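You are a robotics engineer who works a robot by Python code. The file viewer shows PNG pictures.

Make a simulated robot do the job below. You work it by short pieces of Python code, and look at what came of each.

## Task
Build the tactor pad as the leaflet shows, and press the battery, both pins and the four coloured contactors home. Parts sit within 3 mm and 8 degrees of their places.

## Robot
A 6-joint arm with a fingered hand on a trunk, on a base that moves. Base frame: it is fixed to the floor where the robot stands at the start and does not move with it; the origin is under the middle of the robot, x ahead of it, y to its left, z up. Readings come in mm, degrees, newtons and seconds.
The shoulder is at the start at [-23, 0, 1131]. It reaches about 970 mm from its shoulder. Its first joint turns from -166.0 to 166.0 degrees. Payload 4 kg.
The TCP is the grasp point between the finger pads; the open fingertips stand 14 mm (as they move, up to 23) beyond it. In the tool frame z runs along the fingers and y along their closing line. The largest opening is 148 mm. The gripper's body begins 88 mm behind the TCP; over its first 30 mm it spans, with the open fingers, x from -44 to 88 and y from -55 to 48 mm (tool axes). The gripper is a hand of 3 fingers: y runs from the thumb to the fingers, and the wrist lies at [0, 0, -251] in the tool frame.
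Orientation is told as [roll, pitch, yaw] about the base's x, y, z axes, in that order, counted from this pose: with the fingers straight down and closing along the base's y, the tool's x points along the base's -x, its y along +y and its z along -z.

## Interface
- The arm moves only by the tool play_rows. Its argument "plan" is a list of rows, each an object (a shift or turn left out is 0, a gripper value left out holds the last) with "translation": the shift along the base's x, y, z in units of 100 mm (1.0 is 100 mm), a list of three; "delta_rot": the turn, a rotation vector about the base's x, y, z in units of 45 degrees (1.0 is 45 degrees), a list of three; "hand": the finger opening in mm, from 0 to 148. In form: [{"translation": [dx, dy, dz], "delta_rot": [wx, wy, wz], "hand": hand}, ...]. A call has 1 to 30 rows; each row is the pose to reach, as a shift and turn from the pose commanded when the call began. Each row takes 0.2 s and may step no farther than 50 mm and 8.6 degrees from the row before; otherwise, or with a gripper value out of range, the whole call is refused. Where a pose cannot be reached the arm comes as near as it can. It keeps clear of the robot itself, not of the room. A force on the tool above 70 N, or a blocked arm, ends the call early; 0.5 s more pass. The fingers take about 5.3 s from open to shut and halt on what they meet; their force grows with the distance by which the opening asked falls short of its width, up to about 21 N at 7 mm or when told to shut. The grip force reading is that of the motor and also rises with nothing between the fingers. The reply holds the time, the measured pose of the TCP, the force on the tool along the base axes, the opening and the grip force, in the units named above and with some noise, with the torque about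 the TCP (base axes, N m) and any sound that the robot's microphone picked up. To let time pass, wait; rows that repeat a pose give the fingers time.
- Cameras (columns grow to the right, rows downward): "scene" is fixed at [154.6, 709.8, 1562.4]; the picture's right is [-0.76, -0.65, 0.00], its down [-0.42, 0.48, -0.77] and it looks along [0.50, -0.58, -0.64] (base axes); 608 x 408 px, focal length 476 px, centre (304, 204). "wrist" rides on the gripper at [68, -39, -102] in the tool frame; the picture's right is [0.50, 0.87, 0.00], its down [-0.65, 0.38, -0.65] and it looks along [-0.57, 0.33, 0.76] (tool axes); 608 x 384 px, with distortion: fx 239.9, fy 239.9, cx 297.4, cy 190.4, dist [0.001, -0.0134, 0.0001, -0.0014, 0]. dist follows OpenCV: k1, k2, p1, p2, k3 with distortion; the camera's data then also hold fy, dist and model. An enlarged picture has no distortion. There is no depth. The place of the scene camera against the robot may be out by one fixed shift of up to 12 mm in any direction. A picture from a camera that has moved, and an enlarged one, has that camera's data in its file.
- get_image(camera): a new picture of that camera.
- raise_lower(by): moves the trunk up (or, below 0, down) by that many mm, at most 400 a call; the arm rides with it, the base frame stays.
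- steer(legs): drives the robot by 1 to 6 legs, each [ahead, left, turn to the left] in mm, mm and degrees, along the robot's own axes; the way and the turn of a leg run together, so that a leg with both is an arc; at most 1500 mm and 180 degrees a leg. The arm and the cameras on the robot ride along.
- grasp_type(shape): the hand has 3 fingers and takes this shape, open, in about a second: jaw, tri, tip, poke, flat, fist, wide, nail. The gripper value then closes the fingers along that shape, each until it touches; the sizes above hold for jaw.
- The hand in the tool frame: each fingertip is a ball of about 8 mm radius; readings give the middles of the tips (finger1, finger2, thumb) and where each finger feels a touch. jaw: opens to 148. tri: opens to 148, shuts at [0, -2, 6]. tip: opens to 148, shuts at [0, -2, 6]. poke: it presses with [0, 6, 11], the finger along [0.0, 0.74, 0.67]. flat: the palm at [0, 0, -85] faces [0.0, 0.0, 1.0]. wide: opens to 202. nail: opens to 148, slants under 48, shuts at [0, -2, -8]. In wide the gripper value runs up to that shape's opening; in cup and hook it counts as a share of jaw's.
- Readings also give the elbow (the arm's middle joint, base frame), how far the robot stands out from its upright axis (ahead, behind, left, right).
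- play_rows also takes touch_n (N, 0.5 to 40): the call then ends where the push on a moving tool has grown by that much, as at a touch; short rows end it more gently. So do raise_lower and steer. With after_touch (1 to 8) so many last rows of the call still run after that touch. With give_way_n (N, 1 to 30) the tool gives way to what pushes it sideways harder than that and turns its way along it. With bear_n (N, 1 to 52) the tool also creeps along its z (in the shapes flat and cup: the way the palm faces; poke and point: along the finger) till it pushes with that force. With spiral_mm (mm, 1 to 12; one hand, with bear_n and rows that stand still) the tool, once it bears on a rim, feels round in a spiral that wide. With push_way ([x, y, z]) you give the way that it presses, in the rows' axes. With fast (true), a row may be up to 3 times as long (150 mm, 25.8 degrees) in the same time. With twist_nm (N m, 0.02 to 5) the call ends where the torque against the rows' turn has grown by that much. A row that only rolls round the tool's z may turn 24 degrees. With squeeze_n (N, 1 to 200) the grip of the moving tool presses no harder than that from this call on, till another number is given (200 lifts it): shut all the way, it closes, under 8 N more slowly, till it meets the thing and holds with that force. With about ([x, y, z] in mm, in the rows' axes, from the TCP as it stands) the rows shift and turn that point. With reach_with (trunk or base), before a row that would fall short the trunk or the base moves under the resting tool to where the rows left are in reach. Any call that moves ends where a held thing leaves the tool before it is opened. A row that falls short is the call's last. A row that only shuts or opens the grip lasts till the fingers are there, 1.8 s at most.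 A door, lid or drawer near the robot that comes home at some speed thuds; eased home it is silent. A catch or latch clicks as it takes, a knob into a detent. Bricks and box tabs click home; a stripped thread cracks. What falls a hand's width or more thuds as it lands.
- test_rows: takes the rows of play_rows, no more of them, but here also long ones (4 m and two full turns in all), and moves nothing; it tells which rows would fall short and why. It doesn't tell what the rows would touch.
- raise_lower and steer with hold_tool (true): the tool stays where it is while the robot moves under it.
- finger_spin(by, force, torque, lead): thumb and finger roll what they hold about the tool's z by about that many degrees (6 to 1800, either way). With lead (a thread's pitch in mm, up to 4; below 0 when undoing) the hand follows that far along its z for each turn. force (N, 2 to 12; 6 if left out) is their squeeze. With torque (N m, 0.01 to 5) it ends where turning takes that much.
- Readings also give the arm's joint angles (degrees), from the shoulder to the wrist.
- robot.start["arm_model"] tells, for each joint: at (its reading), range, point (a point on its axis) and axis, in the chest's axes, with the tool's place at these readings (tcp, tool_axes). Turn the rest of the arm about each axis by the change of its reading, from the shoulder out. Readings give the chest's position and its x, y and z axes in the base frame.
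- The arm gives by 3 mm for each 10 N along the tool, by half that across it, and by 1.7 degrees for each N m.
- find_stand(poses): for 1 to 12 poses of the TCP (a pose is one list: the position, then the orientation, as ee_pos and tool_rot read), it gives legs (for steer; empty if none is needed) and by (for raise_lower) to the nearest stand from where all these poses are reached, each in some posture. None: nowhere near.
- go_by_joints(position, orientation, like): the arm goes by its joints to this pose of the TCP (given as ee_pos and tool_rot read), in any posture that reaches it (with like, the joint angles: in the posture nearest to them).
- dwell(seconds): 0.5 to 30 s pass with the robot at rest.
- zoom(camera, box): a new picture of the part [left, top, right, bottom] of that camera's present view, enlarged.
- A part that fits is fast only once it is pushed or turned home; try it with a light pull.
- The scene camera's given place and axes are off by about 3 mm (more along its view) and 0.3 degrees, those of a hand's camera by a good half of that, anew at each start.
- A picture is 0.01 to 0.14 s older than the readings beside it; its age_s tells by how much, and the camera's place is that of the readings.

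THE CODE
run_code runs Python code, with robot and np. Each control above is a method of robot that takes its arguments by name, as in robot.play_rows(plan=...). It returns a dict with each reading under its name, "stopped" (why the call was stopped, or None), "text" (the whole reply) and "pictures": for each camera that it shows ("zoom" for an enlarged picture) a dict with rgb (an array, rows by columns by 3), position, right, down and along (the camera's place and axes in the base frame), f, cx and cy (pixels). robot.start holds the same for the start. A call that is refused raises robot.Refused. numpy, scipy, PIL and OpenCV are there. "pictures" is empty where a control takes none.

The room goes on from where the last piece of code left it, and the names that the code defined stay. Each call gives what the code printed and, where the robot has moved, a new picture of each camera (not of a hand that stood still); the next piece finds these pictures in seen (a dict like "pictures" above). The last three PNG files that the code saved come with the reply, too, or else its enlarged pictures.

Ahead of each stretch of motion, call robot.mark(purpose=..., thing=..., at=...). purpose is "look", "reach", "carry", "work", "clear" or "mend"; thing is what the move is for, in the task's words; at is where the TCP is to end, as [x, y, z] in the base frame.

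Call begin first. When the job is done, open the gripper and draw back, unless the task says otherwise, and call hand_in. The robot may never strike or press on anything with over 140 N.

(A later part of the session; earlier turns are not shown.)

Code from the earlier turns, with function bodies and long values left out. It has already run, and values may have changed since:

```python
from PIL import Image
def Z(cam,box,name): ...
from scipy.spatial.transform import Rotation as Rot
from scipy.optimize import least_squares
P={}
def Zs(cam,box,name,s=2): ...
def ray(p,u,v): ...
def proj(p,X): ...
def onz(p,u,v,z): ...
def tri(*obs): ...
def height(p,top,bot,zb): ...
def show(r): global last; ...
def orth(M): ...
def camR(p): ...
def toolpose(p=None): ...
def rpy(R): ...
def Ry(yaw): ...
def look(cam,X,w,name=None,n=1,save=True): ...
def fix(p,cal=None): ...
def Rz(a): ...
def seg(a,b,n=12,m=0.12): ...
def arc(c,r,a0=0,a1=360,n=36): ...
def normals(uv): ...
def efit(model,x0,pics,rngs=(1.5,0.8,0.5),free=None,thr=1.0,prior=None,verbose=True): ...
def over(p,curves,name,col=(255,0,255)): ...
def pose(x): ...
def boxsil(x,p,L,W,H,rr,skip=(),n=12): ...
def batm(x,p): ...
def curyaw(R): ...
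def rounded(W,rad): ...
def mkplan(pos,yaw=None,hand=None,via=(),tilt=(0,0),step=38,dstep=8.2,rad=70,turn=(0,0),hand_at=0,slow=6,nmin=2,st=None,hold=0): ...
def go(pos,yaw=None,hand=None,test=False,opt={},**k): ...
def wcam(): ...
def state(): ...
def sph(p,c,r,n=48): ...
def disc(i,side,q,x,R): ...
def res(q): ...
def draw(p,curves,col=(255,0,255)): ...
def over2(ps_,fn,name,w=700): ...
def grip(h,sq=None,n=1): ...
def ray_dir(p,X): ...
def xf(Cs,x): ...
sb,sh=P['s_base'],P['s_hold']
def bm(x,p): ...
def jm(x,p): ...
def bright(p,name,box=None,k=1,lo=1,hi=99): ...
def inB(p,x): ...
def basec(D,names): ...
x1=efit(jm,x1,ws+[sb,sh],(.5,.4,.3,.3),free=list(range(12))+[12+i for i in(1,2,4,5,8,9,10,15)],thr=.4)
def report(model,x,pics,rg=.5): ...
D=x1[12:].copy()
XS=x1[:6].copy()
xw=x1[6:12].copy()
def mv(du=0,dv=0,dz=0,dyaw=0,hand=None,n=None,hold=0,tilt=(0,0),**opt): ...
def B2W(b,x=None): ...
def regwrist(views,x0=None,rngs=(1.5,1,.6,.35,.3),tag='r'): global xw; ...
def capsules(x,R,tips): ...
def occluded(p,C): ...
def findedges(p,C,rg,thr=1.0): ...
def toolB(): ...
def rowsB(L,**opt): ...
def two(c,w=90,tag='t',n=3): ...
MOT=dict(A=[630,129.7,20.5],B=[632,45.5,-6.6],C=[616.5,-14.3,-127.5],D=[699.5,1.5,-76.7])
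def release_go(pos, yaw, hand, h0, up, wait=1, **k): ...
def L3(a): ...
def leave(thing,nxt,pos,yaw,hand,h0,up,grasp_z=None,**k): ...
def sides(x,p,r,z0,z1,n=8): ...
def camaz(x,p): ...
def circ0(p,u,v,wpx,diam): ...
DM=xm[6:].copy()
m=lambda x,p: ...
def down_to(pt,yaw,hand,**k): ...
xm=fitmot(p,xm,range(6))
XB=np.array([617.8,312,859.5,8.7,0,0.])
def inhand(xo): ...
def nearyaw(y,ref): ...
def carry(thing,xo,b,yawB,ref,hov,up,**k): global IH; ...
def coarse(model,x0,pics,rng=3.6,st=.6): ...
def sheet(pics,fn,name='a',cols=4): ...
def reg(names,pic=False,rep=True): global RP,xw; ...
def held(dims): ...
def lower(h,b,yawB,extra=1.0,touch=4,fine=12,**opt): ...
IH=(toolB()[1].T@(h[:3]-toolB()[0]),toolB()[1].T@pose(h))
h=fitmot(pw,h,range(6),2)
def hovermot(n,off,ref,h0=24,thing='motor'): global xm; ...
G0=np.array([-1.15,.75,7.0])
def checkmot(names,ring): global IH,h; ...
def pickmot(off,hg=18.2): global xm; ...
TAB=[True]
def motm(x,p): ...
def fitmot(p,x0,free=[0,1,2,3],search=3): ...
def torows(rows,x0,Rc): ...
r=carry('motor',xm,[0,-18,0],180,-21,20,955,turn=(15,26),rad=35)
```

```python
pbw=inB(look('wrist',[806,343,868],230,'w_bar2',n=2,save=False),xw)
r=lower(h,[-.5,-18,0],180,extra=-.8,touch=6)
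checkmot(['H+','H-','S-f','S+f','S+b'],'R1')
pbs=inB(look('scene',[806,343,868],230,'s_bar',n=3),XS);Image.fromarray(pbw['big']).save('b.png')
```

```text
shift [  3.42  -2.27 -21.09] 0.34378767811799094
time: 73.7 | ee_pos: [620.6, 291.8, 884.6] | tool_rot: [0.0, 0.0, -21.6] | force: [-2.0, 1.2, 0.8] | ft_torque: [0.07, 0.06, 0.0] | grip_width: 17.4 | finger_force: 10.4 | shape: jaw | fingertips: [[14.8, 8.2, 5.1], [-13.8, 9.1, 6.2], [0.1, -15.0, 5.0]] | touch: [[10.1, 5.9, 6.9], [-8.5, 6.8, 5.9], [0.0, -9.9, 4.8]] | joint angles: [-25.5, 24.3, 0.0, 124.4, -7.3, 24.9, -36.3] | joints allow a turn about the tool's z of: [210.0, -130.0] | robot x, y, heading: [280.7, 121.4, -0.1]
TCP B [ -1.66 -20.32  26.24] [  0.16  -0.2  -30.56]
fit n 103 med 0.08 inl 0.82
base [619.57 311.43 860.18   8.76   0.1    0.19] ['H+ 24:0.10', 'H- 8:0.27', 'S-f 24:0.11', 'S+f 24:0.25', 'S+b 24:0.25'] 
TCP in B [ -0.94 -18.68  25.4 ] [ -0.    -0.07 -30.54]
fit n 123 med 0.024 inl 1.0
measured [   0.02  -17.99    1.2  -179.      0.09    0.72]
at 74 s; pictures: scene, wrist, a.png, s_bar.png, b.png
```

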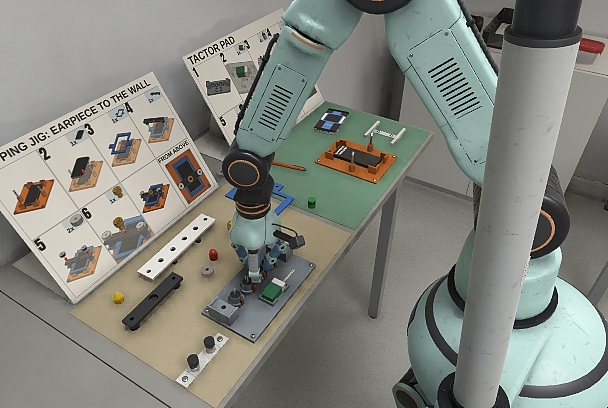

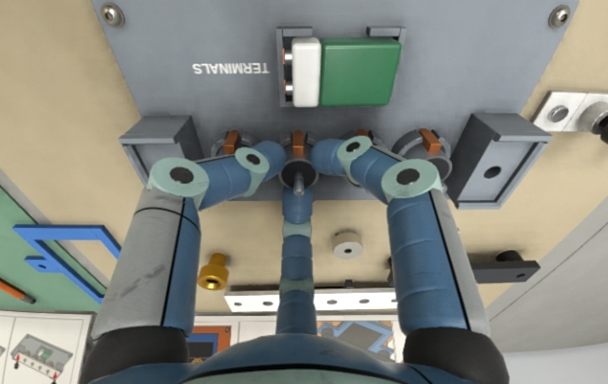

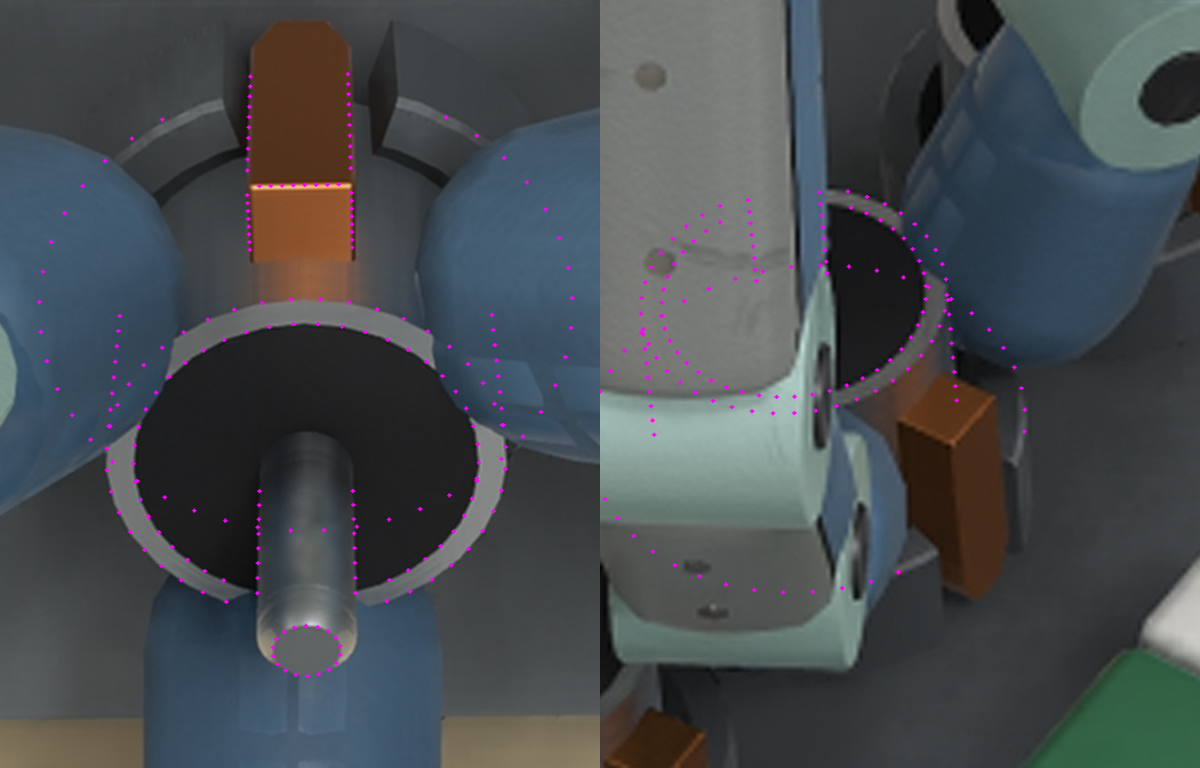

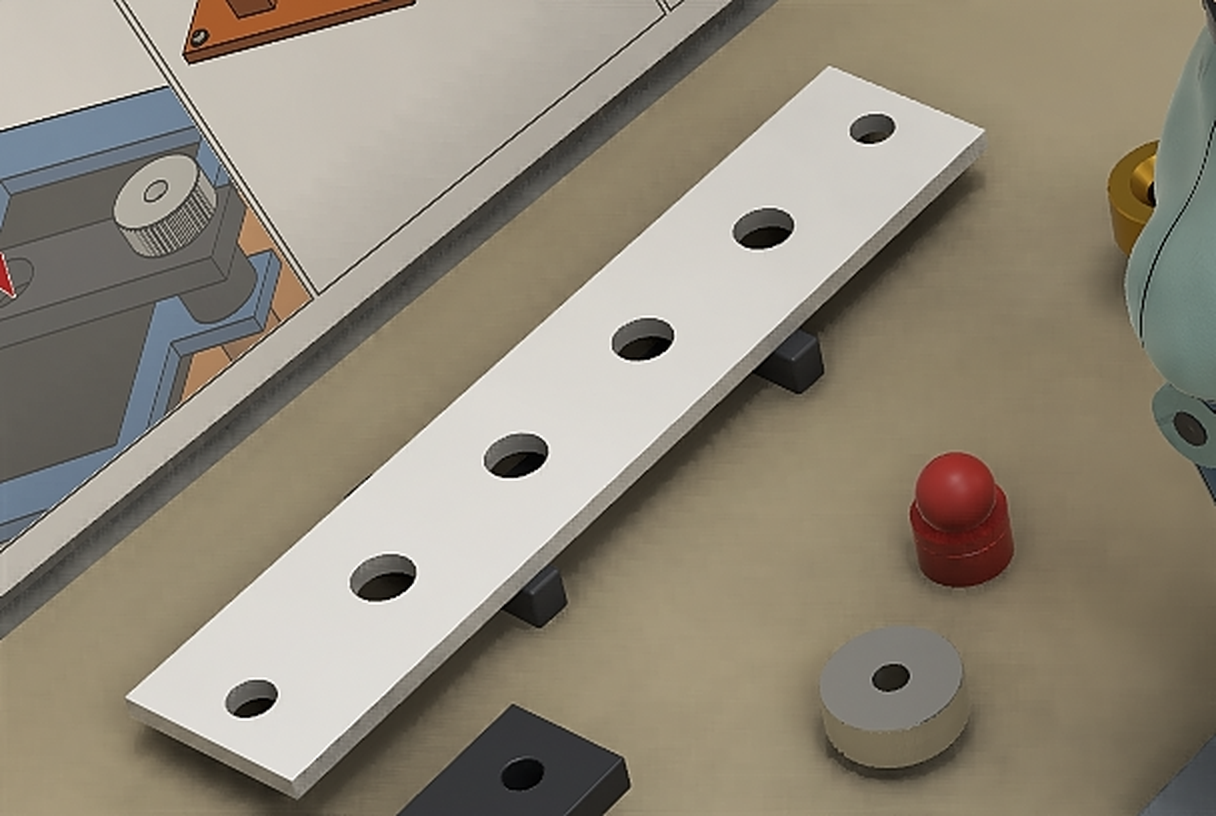

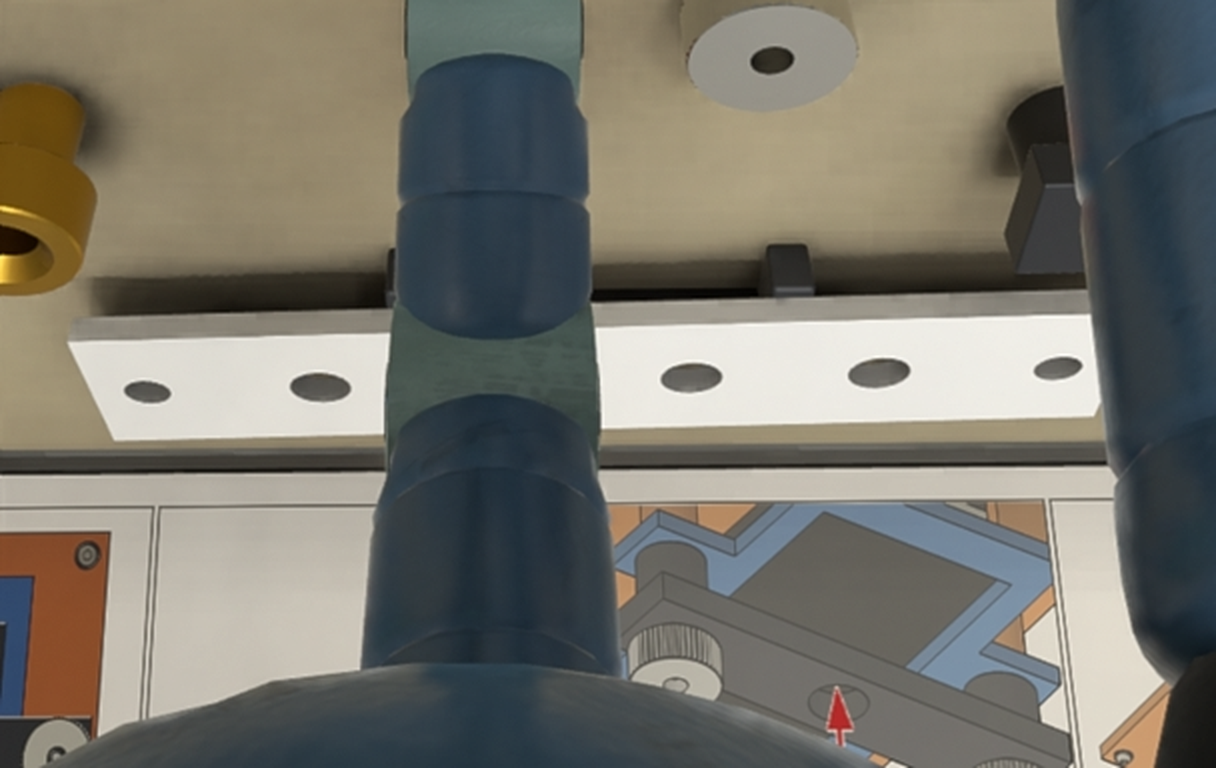

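```python
for n,a,b in [('hR',(147,392),(872,129)),('hL',(1058,368),(251,698)),('cFR',(68,340),(986,129)),('cFRb',(77,318),(984,148)),('cBR',(115,441),(829,66)),('cBL',(1095,415),(126,697)),('foot',(807,245),(541,627)),('knob',(772,60),(891,677))]:
    print(n,tri((pbw,*a),(pbs,*b)))
print('stand',height(pbs,(536,592),(541,627),-7.7),onz(pbs,566,602,-7.7),onz(pbs,801,394,-7.7),onz(pbs,823,372,-7.7))
print('leaf',onz(pbs,0,637,-7.7),onz(pbs,778,0,-7.7),'black',onz(pbs,513,705,12),onz(pbs,625,759,12))
def barm(x,p):
    d=x[6:];o=[]
    for v,r_ in[(-88,d[3]),(-54,d[4]),(-18,d[4]),(18,d[4]),(54,d[4]),(88,d[3])]: o.append(arc([0,v,0],r_,0,345,24))
    for s in(-1,1): o+=[seg([s*d[0],-d[1],0],[s*d[0],d[1],0],50,.02),seg([-d[0],s*d[1],0],[d[0],s*d[1],0],12)]
    return xf(o,x)
a=tri((pbw,147,392),(pbs,872,129))[0];b=tri((pbw,1058,368),(pbs,251,698))[0]
pbw['occ']=[]
xbar=efit(barm,np.r_[(a+b)/2,np.degrees(np.arctan2(*(b-a)[1::-1]))-90,0,0,20,100,4,4.3,5.6],[pbw,pbs],(1.2,.7,.4),free=[0,1,2,3,6,7,9,10],thr=2);print(xbar)
```

```text
hR (array([194.32, -87.57,   7.89]), [0.63, 0.63])
hL (array([188.71,  88.04,   7.5 ]), [0.43, 0.43])
cFR (array([174.6 , -99.21,   7.84]), [0.27, 0.27])
cFRb (array([175.35, -98.64,   2.94]), [0.38, 0.38])
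cBR (array([214.01, -97.44,   8.36]), [0.64, 0.64])
cBL (array([207.66,  99.71,   7.71]), [0.41, 0.41])
foot (array([167.69,  39.75,  -6.5 ]), [0.41, 0.41])
knob (array([95.32, 23.69,  6.42]), [0.23, 0.23])
stand (array([168.2,  39.4,  -7.7]), array([167.81,  38.89,   1.46])) [168.64  32.28  -7.7 ] [168.01 -32.54  -7.7 ] [168.42 -39.44  -7.7 ]
leaf [251.37  93.66  -7.7 ] [ 250.84 -120.18   -7.7 ] black [143.77  67.68  12.  ] [118.21  66.73  12.  ]
fit n 432 med 0.059 inl 0.83
[190.22   1.39   8.71   2.01   0.     0.    19.94  98.71   4.     4.47   5.88]
at 74 s; pictures: none, as the robot has not moved
```

```python
DB=np.array([19.95,98.7,5,4.4,5.8])
xbar=np.r_[B2W([191.3,.3,7.7],XB),XB[3]+1.95,0,0,DB]
g=xbar[:3]+Rz(xbar[3])@[9.2,18,-2.5]
r=leave('motor','white bar',g+[0,0,7+24],xbar[3]-90,78,23,945,g[2]+7,rad=45,hand_at=32,step=26)
def barpics(x,tag='wb',vs=(-75,-20,35,80),w=80):
    occ=capsules(*state(),last['fingertips']);o=[]
    for i,v in enumerate(vs):
        p=look('wrist',x[:3]+pose(x)@[0,v,0],w,tag+str(i),n=2,save=False);p['occ']=occ;o.append(p)
    return o
pics=barpics(xbar,w=110)
xbar=coarse(barm,xbar,pics,4.8,.8);xbar=efit(barm,xbar,pics,(1.5,1,.6,.4,.3),free=[0,1,2,3,4,5,6,7,9,10],thr=2);print(xbar)
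sheet(pics,lambda p:barm(xbar,p),'a',2)
ps=inB(look('scene',B2W([0,0,20],XS),200,'sB',n=3,save=False),XS)
for v in(-54,-18,18,54): print(efit(motm,np.r_[0,v,.3,180,0,0,DM],[ps],(.8,.5,.4),free=[0,1],verbose=False)[:3])
over2([ps],lambda q:sum([motm(np.r_[0,v,0,180,0,0,DM],q)[:1] for v in(-54,-18,18,54)],[]),'b',760)
```

```text
time: 74.6 | ee_pos: [622.3, 291.6, 884.0] | tool_rot: [0.1, -0.1, -21.8] | force: [0.1, -0.6, 0.6] | mean force: [-1.24, 0.88, 1.08] | ft_torque: [-0.02, 0.02, 0.01] | grip_width: 21.6 | finger_force: 0.0 | shape: jaw | fingertips: [[18.3, 10.4, 6.6], [-15.6, 9.9, 5.9], [-0.2, -18.1, 6.4]] | touch: [[11.6, 5.8, 5.9], -, -] | joint angles: [-25.5, 24.3, 0.0, 124.4, -7.4, 24.8, -36.2] | joints allow a turn about the tool's z of: [210.0, -130.0] | robot x, y, heading: [280.7, 121.4, -0.1]
time: 77.6 | ee_pos: [811.0, 358.1, 896.4] | tool_rot: [0.1, -0.3, -79.3] | force: [-0.4, 0.8, -0.7] | ft_torque: [-0.02, -0.01, -0.05] | grip_width: 77.4 | finger_force: 0.0 | shape: jaw | fingertips: [[39.7, 22.6, 6.2], [-40.3, 24.0, 5.5], [0.3, -45.8, 5.7]] | joint angles: [-23.8, 44.2, 0.0, 78.9, -4.2, 50.3, 15.6] | joints allow a turn about the tool's z of: [150.0, -180.0] | robot x, y, heading: [280.7, 121.4, -0.1]
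TCP [812.24 359.98 895.17] [ -0.06  -0.26 -79.31] err [-0.33 -0.65 -0.53]
fit n 445 med 0.031 inl 0.99
[808.86 340.65 866.04  10.63  -0.48   3.12  20.53  99.05   5.     4.56   5.96]
[  0.09 -54.38   0.3 ]
[  0.08 -18.46   0.3 ]
[ 0.15 18.17  0.3 ]
[-0.01 53.95  0.3 ]
at 78 s; pictures: scene, wrist, a.png, b.png
```

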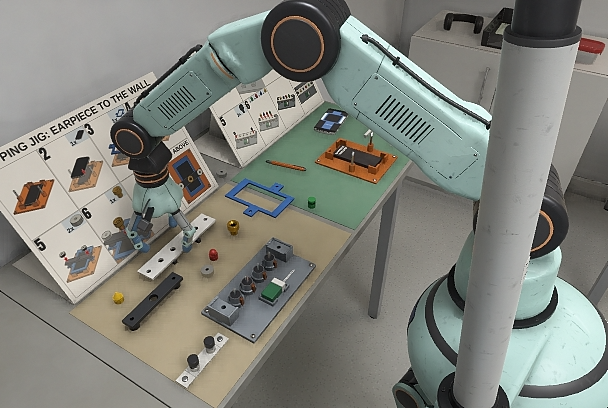

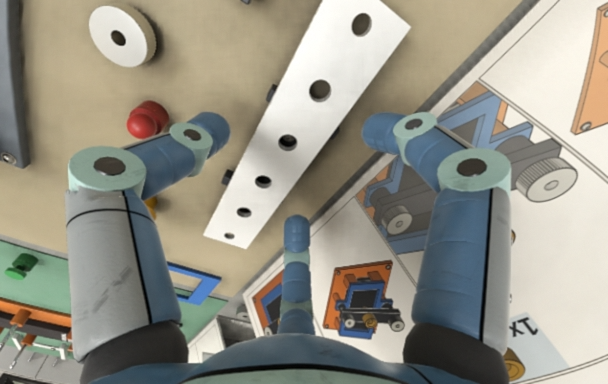

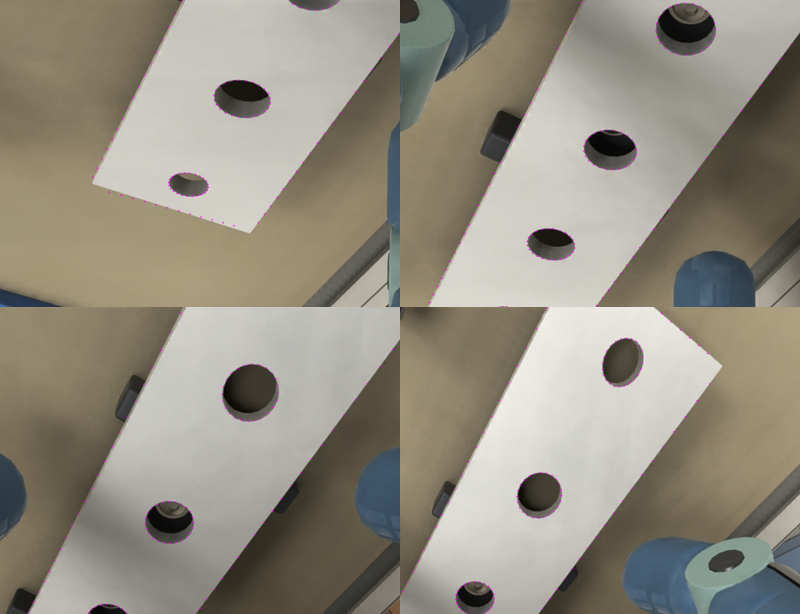

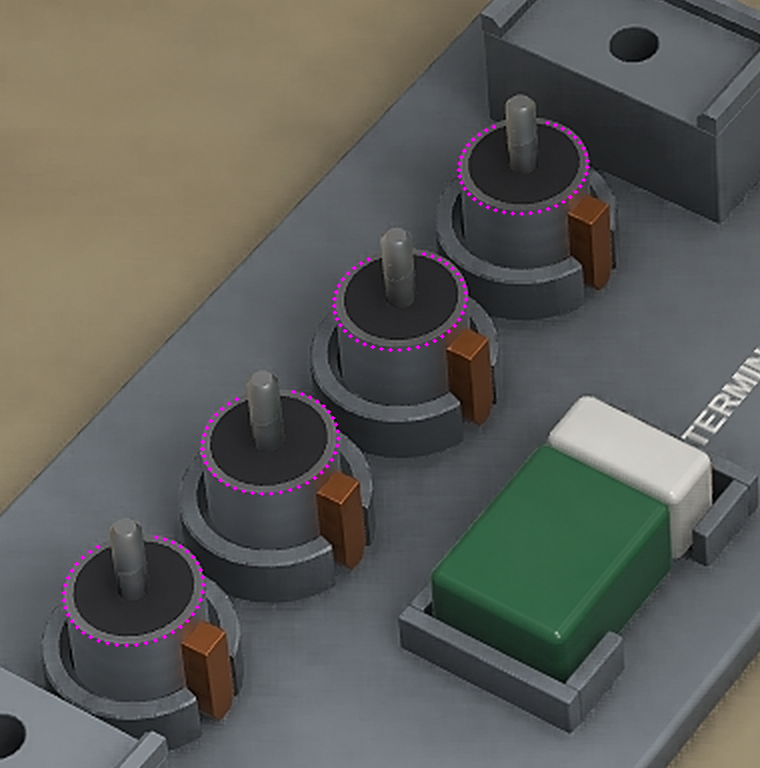

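```python
def barm(x,p):
    d=x[6:];o=[];c=p.setdefault('_cb',pose(x).T@(p['position']-x[:3]))
    for v,r_ in[(-88,d[3]),(-54,d[4]),(-18,d[4]),(18,d[4]),(54,d[4]),(88,d[3])]: o.append(arc([0,v,0],r_,0,345,24))
    for s in(-1,1): o+=[seg([s*d[0],-d[1],0],[s*d[0],d[1],0],50,.02)]*(not 0<c[0]*s-d[0]<40)+[seg([-d[0],s*d[1],0],[d[0],s*d[1],0],12)]
    return xf(o,x)
xbar[4:]=np.r_[0,0,20.2,99.5,5,4.5,5.9]
xbar=efit(barm,xbar,pics,(1.5,1,.6,.4,.3),free=[0,1,2,3,4,5,6,7,9,10],thr=2,prior=lambda z:z[4:6]*.1);print(xbar);DB=xbar[6:].copy()
report(barm,xbar,pics)
look('wrist',[733,316,865],70,'w_red3',n=2,save=False);look('wrist',[970,110,880],200,'w_gap3',n=2,save=False)
```

```text
fit n 362 med 0.021 inl 1.0
[808.92 340.66 866.05  10.63   0.05   0.36  20.01  99.     5.     4.55   5.93]
wrist None ['24:-0.00/0.03', '24:0.00/0.03', '7:0.02/0.03', '0:0.00/0.00', '0:0.00/0.00', '0:0.00/0.00', '12:0.01/0.02', '22:0.01/0.02', '0:0.00/0.00']
wrist None ['0:0.00/0.00', '24:-0.01/0.03', '24:0.00/0.03', '24:0.01/0.04', '0:0.00/0.00', '0:0.00/0.00', '0:0.00/0.00', '27:0.01/0.02', '0:0.00/0.00']
wrist None ['0:0.00/0.00', '0:0.00/0.00', '9:-0.02/0.03', '24:-0.01/0.04', '24:0.01/0.03', '0:0.00/0.00', '0:0.00/0.00', '23:-0.01/0.01', '0:0.00/0.00']
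wrist None ['0:0.00/0.00', '0:0.00/0.00', '0:0.00/0.00', '19:-0.00/0.04', '24:-0.02/0.03', '24:-0.00/0.02', '0:0.00/0.00', '19:-0.02/0.02', '6:0.01/0.01']
at 78 s; pictures: 763_zoom.png, 764_zoom.png, 765_zoom.png
```

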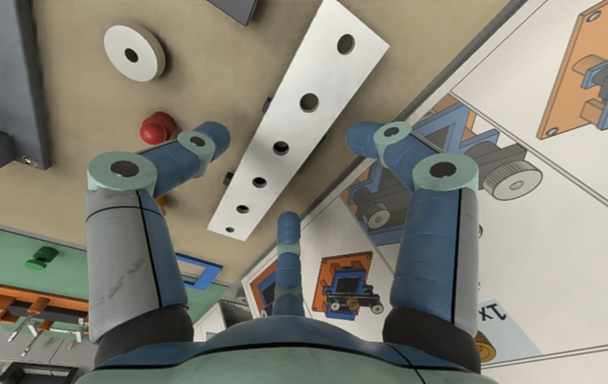

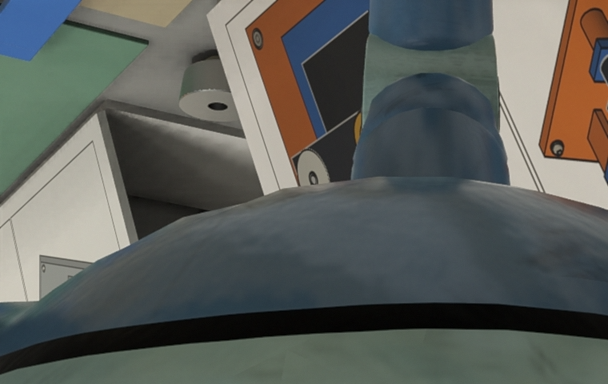

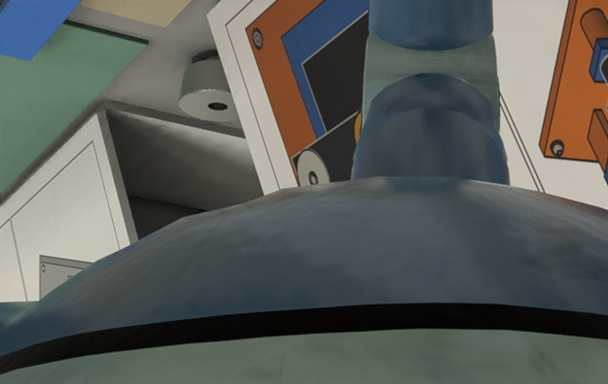

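```python
g=xbar[:3]+Rz(xbar[3])@[9.2,18,-2.3]
r=down_to(g,xbar[3]-90,78)
def fitbar(x0,rng=3.2):
    pics=barpics(x0,w=100);x=coarse(barm,x0,pics,rng,.8)
    return efit(barm,x,pics,(1.5,1,.6,.4,.3),free=range(6),thr=2),pics
xbar,pics=fitbar(xbar);x,R=state();q=R.T@(xbar[:3]-x)-G0;print(xbar[:6],'bar top centre from tips',q)
if abs(q[2]+2.3)<1.1 and abs(q[1]+9.2)<1.5:
    r=grip(0,12,n=2)
    xbar,pics=fitbar(xbar);x,R=state();q=R.T@(xbar[:3]-x)-G0;print(xbar[:6],'bar top centre from tips',q)
p=look('scene',xbar[:3]+[0,15,5],200,'a',n=1)
```

```text
time: 78.5 | ee_pos: [813.2, 361.4, 871.3] | tool_rot: [0.1, -0.3, -79.2] | force: [0.2, 0.4, -0.1] | ft_torque: [0.0, -0.03, 0.0] | grip_width: 77.4 | finger_force: 0.1 | shape: jaw | fingertips: [[39.7, 22.6, 6.2], [-40.3, 24.0, 5.5], [0.3, -45.8, 5.7]] | joint angles: [-23.8, 46.8, 0.0, 78.3, -4.4, 48.3, 15.7] | joints allow a turn about the tool's z of: [150.0, -180.0] | robot x, y, heading: [280.7, 121.4, -0.1]
TCP [813.24 362.22 871.25] [  0.09  -0.33 -79.19] err [-0.45  1.18  0.5 ]
fit n 342 med 0.021 inl 1.0
[808.39 341.41 866.96  10.76   0.06   0.13] bar top centre from tips [-18.36  -9.43  -2.62]
time: 80.6 | ee_pos: [813.8, 362.5, 873.0] | tool_rot: [0.2, 0.3, -79.4] | force: [0.3, 4.4, 2.0] | mean force: [-0.07, 0.85, 0.76] | ft_torque: [0.06, -0.06, 0.05] | grip_width: 48.8 | finger_force: 12.0 | shape: jaw | fingertips: [[22.1, 14.9, 3.7], [-19.2, 16.2, 4.5], [-0.7, -34.8, 5.7]] | touch: [[21.2, 11.8, 6.4], [-20.2, 10.3, 4.6], [-0.3, -30.2, 6.0]] | joint angles: [-23.6, 46.6, 0.0, 78.6, -3.5, 48.0, 15.2] | joints allow a turn about the tool's z of: [150.0, -180.0] | robot x, y, heading: [280.7, 121.4, -0.1]
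fit n 319 med 0.02 inl 1.0
[807.85 343.11 868.82  10.65   1.35  -1.18] bar top centre from tips [-18.41 -10.37  -2.75]
at 81 s; pictures: scene, wrist, a.png
```

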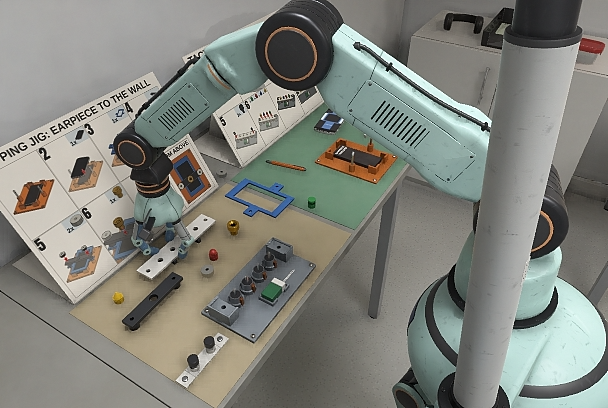

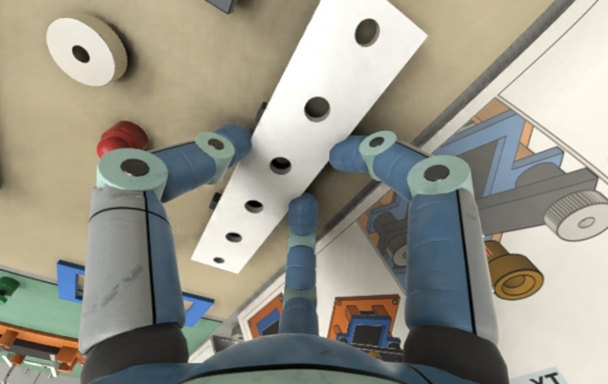

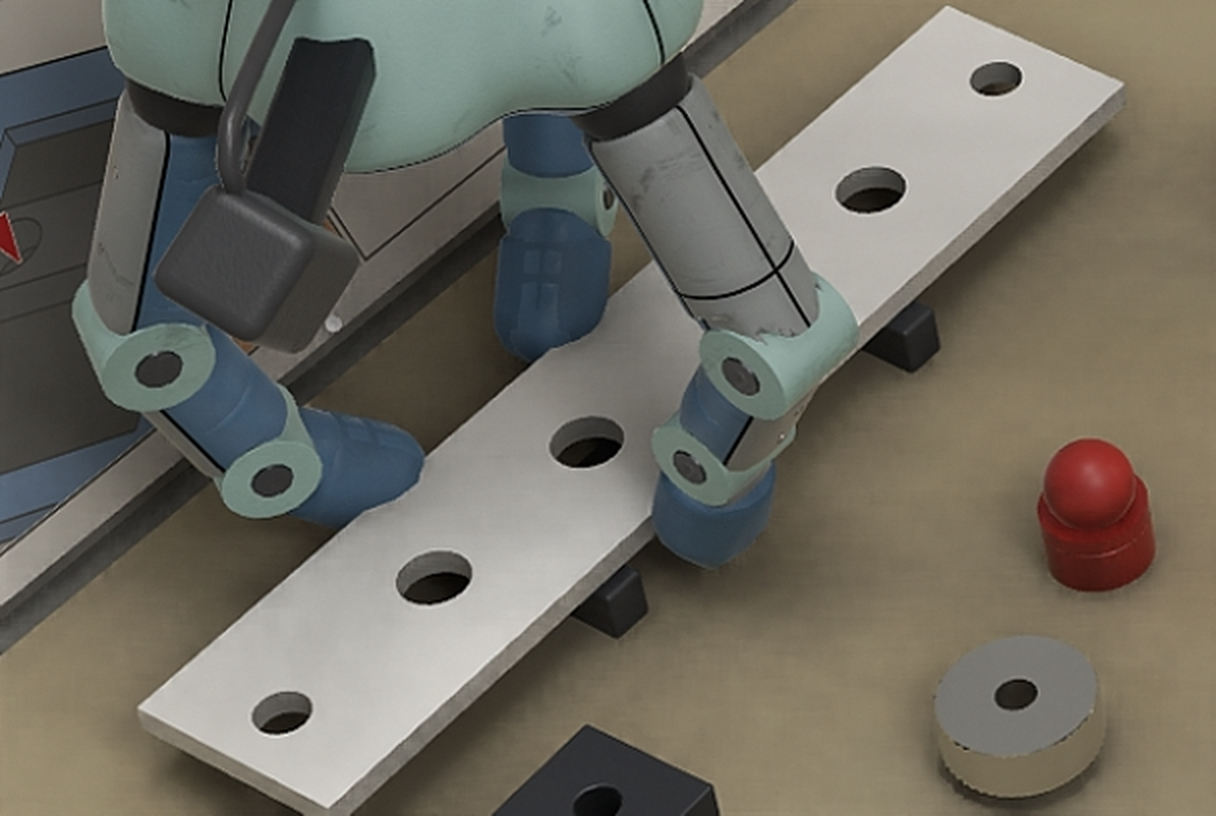

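```python
r=carry('white bar',xbar,[0,0,27.5],0,-80,24,930,hand=44,step=28,rad=35)
assert r
def checkbar(names):
    global h,IH,pics
    reg(names,True)
    h=held(DB);hw=np.r_[B2W(h[:3]),h[3]+xw[3],0,0,DB]
    hw,pics=fitbar(hw,4);x,R=state();IH=(R.T@(hw[:3]-x),R.T@pose(hw));h=held(DB);print('bar in B',h[:6],'in tool',IH[0])
    ps=inB(look('scene',B2W([0,0,h[2]-8],XS),250,'sB',n=2,save=False),XS);ps['occ']=capsules(*toolB(),last['fingertips'])
    print('scene',efit(barm,h,[ps],(1,.6,.4),free=[0,1,3],thr=2)[:4])
    over(ps,barm(h,ps),'a')
checkbar(['S-f','S+f','S+b','S-b','H+'])
```

```text
time: 83.3 | ee_pos: [625.0, 329.9, 913.1] | tool_rot: [-0.2, -0.6, -81.4] | force: [0.1, 0.3, -1.2] | ft_torque: [0.01, 0.01, 0.01] | grip_width: 48.9 | finger_force: 11.7 | shape: jaw | fingertips: [[21.6, 14.7, 4.0], [-20.8, 13.2, 4.7], [-0.3, -37.2, 5.7]] | touch: [[21.4, 9.0, 4.2], [-20.6, 8.6, 5.8], [-0.8, -31.9, 5.7]] | joint angles: [-30.6, 22.8, 0.0, 119.9, -7.8, 31.7, 28.6] | joints allow a turn about the tool's z of: [140.0, -200.0] | robot x, y, heading: [280.7, 121.4, -0.1]
TCP [622.97 331.58 913.95] [ -0.29  -0.46 -81.49] err [-1.38 -1.21 -1.31]
fit n 70 med 0.115 inl 0.77
base [621.76 310.59 862.35   9.09   0.17  -0.69] ['S-f 0:0.00', 'S+f 0:0.00', 'S+b 24:0.23', 'S-b 24:0.24', 'H+ 22:0.22'] 
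TCP in B [ 5.15 20.59 51.51] [ -1.    -0.52 -90.58]
fit n 344 med 0.018 inl 1.0
bar in B [-7.34  0.19 46.95 -2.2   1.38 -0.5 ] in tool [-20.48 -12.2    4.96]
fit n 52 med 0.169 inl 0.52
scene [-7.31  0.55 46.95 -2.74]
at 83 s; pictures: scene, wrist, reg.png, a.png
```

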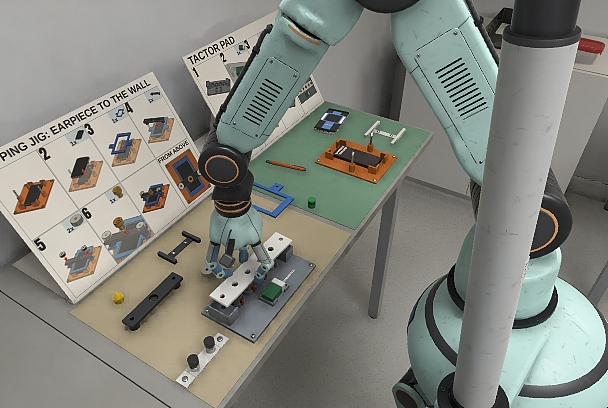

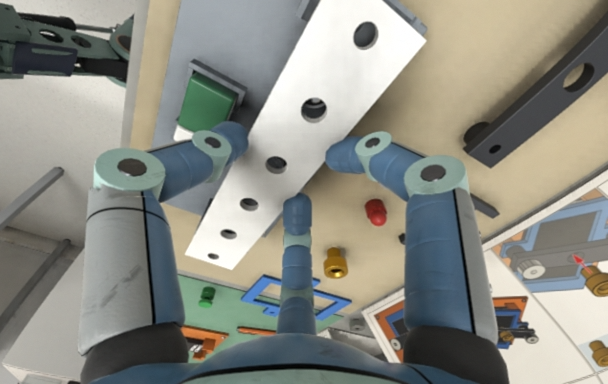

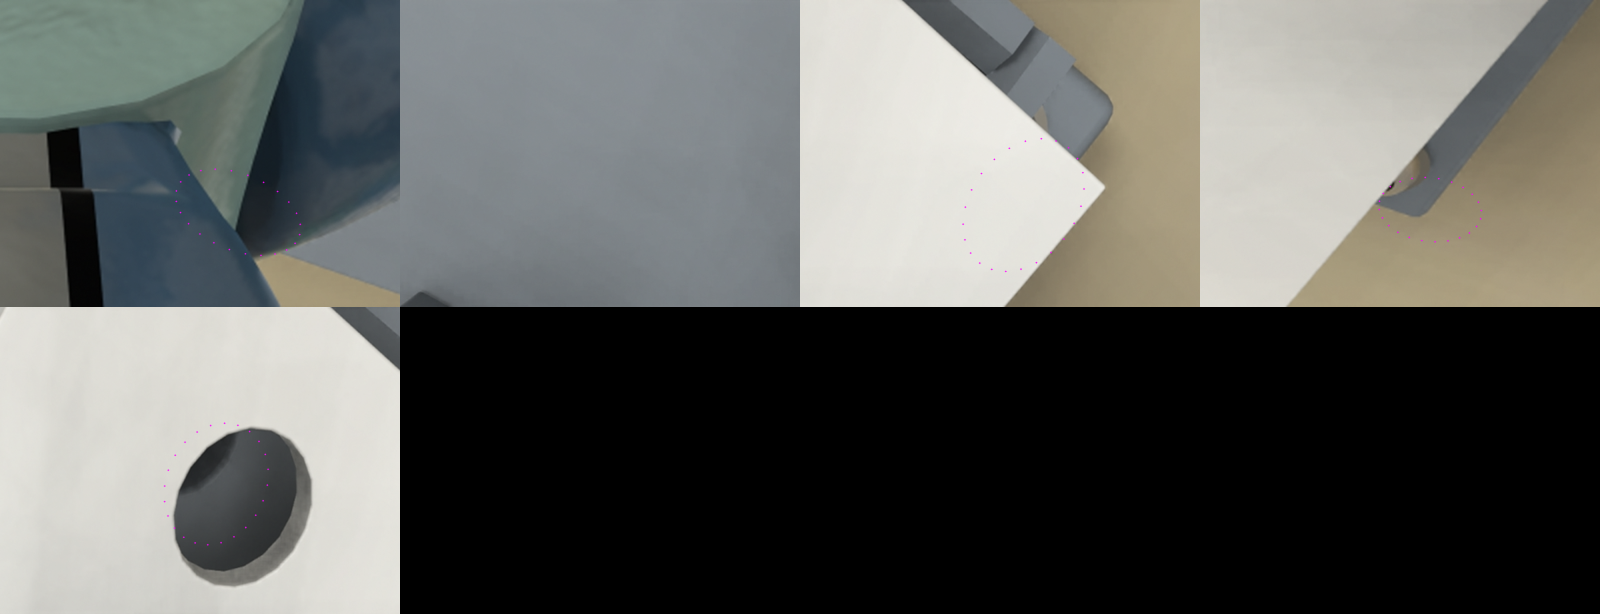

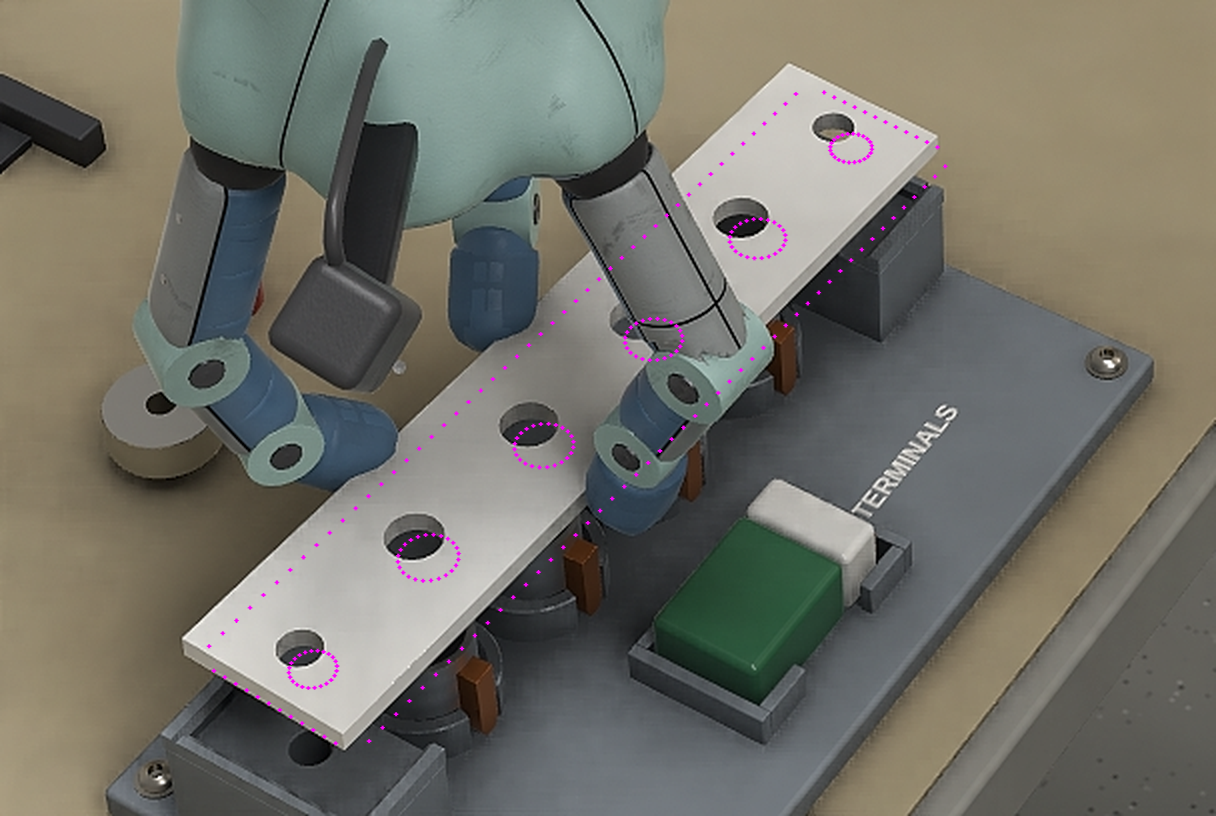

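```python
DP=np.array([-77,41,105,1.2,.3])
def platec(x,p,names,dp=None):
    dp=DP if dp is None else dp
    c=pose(x).T@(p['position']-x[:3]);o=[];rr=dp[3]
    for nme,a,b in names:
        ax_,val,s={'f':(0,dp[0],-1),'b':(0,dp[1],1),'+':(1,dp[2],1),'-':(1,-dp[2],-1)}[nme]
        e=val-s*rr;z=dp[4]-rr if (c[ax_]-val)*s<0 else dp[4]-8+rr
        d=np.array([c[ax_]-e,c[2]-z]);n=np.array([d[1],-d[0]])/np.linalg.norm(d);n*=np.sign(n[0]*s)
        A=np.zeros(3);A[ax_]=e+rr*n[0];A[2]=z+rr*n[1];Bp=A.copy();A[1-ax_]=a;Bp[1-ax_]=b;o.append(seg(A,Bp,20,0))
    return xf(o,x)
x5=x1[6:12];P['w5_c']['e_']=[('f',40,98),('+',-70,-30)];P['w5_b']['e_']=[('b',-95,-50)]
sb['e_']=[('b',-70,70),('-',-70,-35)]
mp=lambda d,p: platec(x5 if p['cam']=='wrist' else XS,p,p['e_'],d)
DP=efit(mp,DP,[P['w5_c'],P['w5_b'],sb],(1,.6,.4),free=[0,1,2]);print(DP);report(mp,DP,[P['w5_c'],P['w5_b'],sb])
xt,Rt=state();barW=(xt+Rt@IH[0],Rt@IH[1])
def topose(t,Ro):
    yaw=np.degrees(np.arctan2(Ro[1,0],Ro[0,0]));tv=Rot.from_matrix(Ro@Rz(-yaw)).as_rotvec(degrees=True);return np.r_[t,yaw,tv[0],tv[1]]
def regbar():
    global xw,h,barW,IH
    hw=topose(state()[0]+state()[1]@IH[0],state()[1]@IH[1]);hw,_=fitbar(np.r_[hw,DB],2.4);barW=(hw[:3],pose(hw));x,R=state();IH=(R.T@(hw[:3]-x),R.T@pose(hw))
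    occ=capsules(x,R,last['fingertips']);q=[]
    for c,w,f,e in[([-55,35,5],90,['W+eg'],[('f',10,60)]),([41,-70,0],90,[],[('b',-100,-45)]),([41,60,0],110,[],[('b',15,100)]),([-62,-80,0],80,[],[('-',-70,-50)])]:
        p=look('wrist',B2W(c,XB),w,n=2);p['f_']=f;p['e_']=e;p['occ']=occ;q.append(p)
    ps=inB(look('scene',B2W([0,0,hw[2]-860-8],XS),250,'sB',n=3,save=False),XS);ps['occ']=[(pose(XB).T@(a-XB[:3]),pose(XB).T@(b-XB[:3]),r_+2) for a,b,r_ in occ]
    def m(x,p):
        if p['cam']=='wrist': return xf(basec(D,p['f_']),x)+platec(x,p,p['e_'])
        return barm(np.r_[topose(pose(x).T@(barW[0]-x[:3]),pose(x).T@barW[1]),DB],p)
    x=coarse(m,XB,q[:2]+[ps]);x=efit(m,x,q[:2]+[ps],(1.2,.8,.5,.4,.3),thr=.5,prior=lambda z:(z[3:6]-XB[3:6])*.2);report(m,x,q+[ps]);xw=x
    h=held(DB);print('base',xw,'\nbar in B',h[:6],'TCP',toolB()[0])
    sheet(q,lambda p:m(x,p),'reg');over(ps,m(x,ps),'a')
regbar()
```

```text
fit n 94 med 0.053 inl 0.57
[-77.57  41.64 105.71   1.2    0.3 ]
wrist ['S+f', 'W+hg'] ['20:0.01/0.09', '14:0.03/0.03']
wrist ['R0', 'R1', 'H-', 'S-b'] ['20:0.02/0.03']
scene ['R0', 'R1', 'R2', 'R3', 'H+', 'H-', 'S+f', 'S-f'] ['20:-0.36/0.28', '20:0.30/0.06']
fit n 348 med 0.019 inl 0.99
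fit n 208 med 0.161 inl 0.54
wrist ['W+eg'] ['16:-0.07/0.05', '12:0.03/0.03', '5:-0.22/0.17']
wrist [] ['11:0.01/0.30']
wrist [] ['13:0.04/0.28']
wrist [] ['2:0.01/0.12']
scene None ['15:-0.16/0.35', '20:-0.16/0.28', '0:0.00/0.00', '22:0.05/0.31', '20:-0.12/0.29', '19:0.24/0.34', '34:0.00/0.07', '12:-0.41/0.06', '23:0.21/0.28', '12:-0.02/0.04']
base [619.79 311.38 858.09   8.9    0.48   0.41] 
bar in B [-6.39 -0.5  51.07 -2.    0.88 -1.55] TCP [ 5.95 19.99 55.71]
at 83 s; pictures: reg.png, a.png
```

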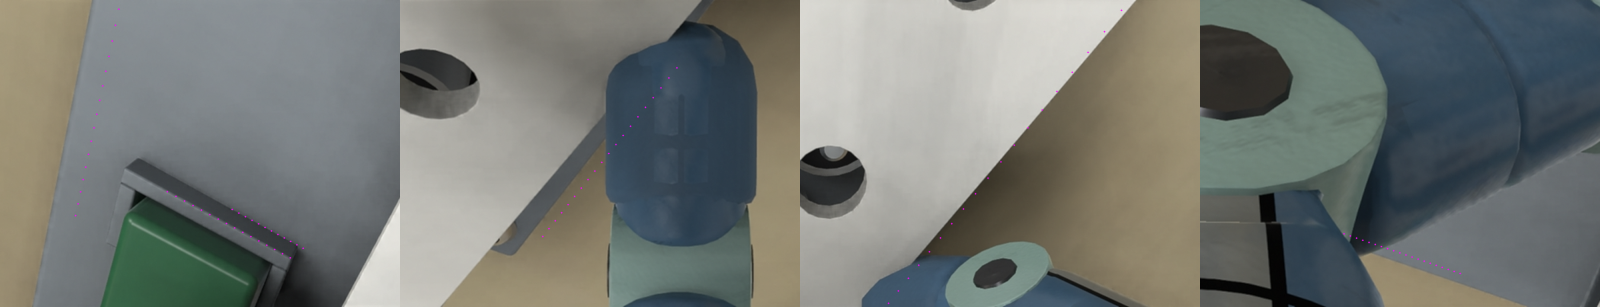

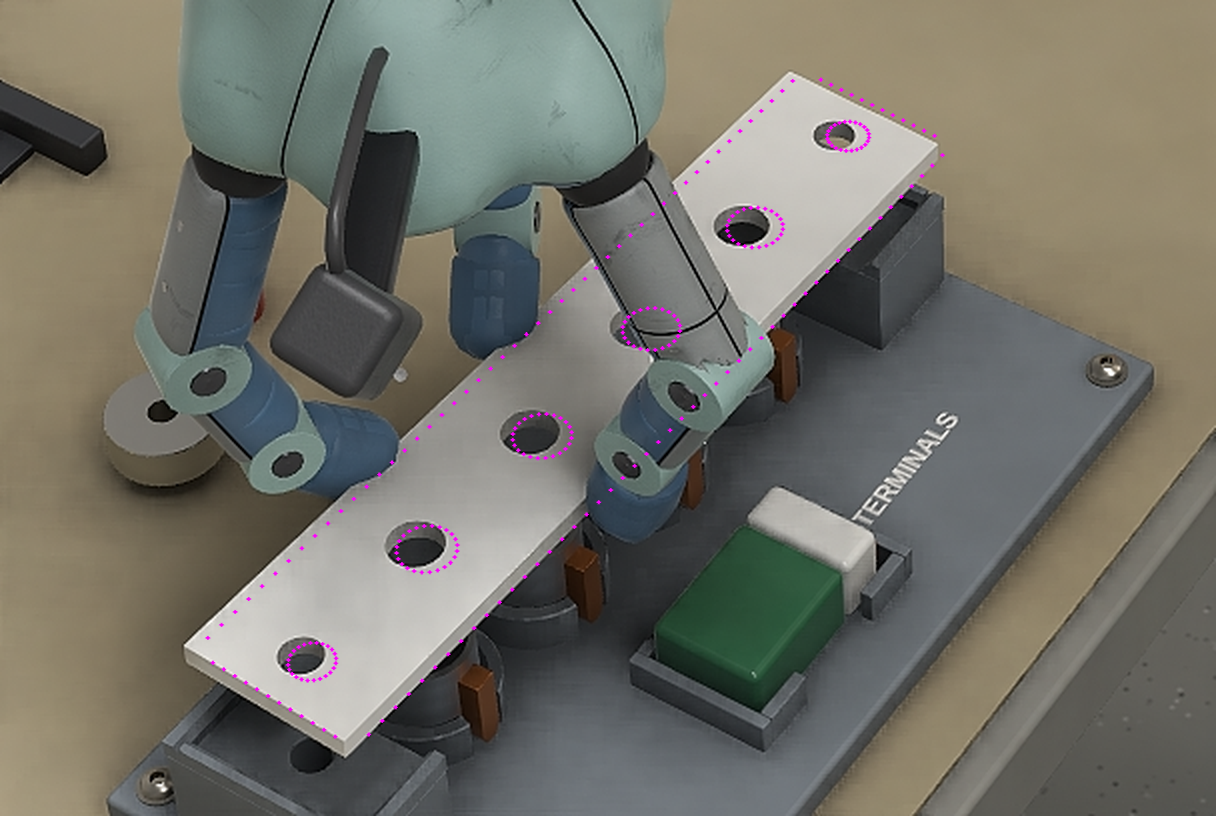

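```python
def regbar(x0=None,pts=None):
    global xw,h,barW,IH
    hw=topose(state()[0]+state()[1]@IH[0],state()[1]@IH[1]);hw,_=fitbar(np.r_[hw,DB],2.4);barW=(hw[:3],pose(hw));x,R=state();IH=(R.T@(hw[:3]-x),R.T@pose(hw))
    occ=capsules(x,R,last['fingertips']);q=[]
    for c,w,f,e in[([-55,35,5],90,['W+eg'],[('f',0,60)]),([41,-70,0],90,[],[('b',-100,-70)])]:
        p=look('wrist',B2W(c,XB),w,n=2);p['f_']=f;p['e_']=e;p['occ']=occ;q.append(p)
    ps=inB(look('scene',B2W([0,0,hw[2]-860-8],XS),250,'sB',n=3,save=False),XS);ps['occ']=[(pose(XB).T@(a-XB[:3]),pose(XB).T@(b-XB[:3]),r_+2) for a,b,r_ in occ]
    bB=lambda x: np.r_[topose(pose(x).T@(barW[0]-x[:3]),pose(x).T@barW[1]),DB]
    def m(x,p):
        if p['cam']=='wrist': return xf(basec(D,p['f_']),x)+platec(x,p,p['e_'])
        return barm(bB(x),p)
    if pts:
        def f(y):
            x=np.r_[y,0,0];b=bB(x)
            return np.r_[proj(q[0],B2W([-64.56,27.57,7.8],x))-pts[0],proj(ps,B2W([0,88,0],b))-pts[1],proj(ps,B2W([0,-88,0],b))-pts[2]]
        s=least_squares(f,XB[:4]);x=np.r_[s.x,0,0];print(x,s.fun)
    else: x=coarse(m,x0,q+[ps],2.4,.4)
    x=efit(m,x,q+[ps],(1.2,.8,.5,.4,.3),thr=.5,prior=lambda z:(z[3:6]-XB[3:6])*.2);report(m,x,q+[ps]);xw=x
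    h=held(DB);print('base',xw,'\nbar in B',h[:6],'TCP',toolB()[0])
    sheet(q,lambda p:m(x,p),'reg',2);over(ps,m(x,ps),'a')
regbar(pts=[(410,447),(301,655),(834,135)])
```

```text
fit n 348 med 0.019 inl 0.99
[616.39 310.06 860.37   9.27   0.     0.  ] [ 2.71 -3.2  -7.69  2.24  0.63  6.23]
fit n 269 med 0.043 inl 0.98
wrist ['W+eg'] ['16:0.00/0.04', '12:0.09/0.01', '16:-0.01/0.02']
wrist [] ['20:0.36/0.01']
scene None ['24:0.00/0.04', '17:-0.05/0.05', '5:0.00/0.06', '24:0.00/0.05', '24:0.00/0.04', '24:0.00/0.03', '34:-0.05/0.06', '12:0.03/0.04', '27:0.00/0.02', '12:0.00/0.02']
base [615.75 311.53 860.58   8.69   0.14   0.17] 
bar in B [-2.24 -1.61 48.62 -1.8   1.27 -1.34] TCP [10.04 18.89 53.34]
at 83 s; pictures: reg.png, a.png
```

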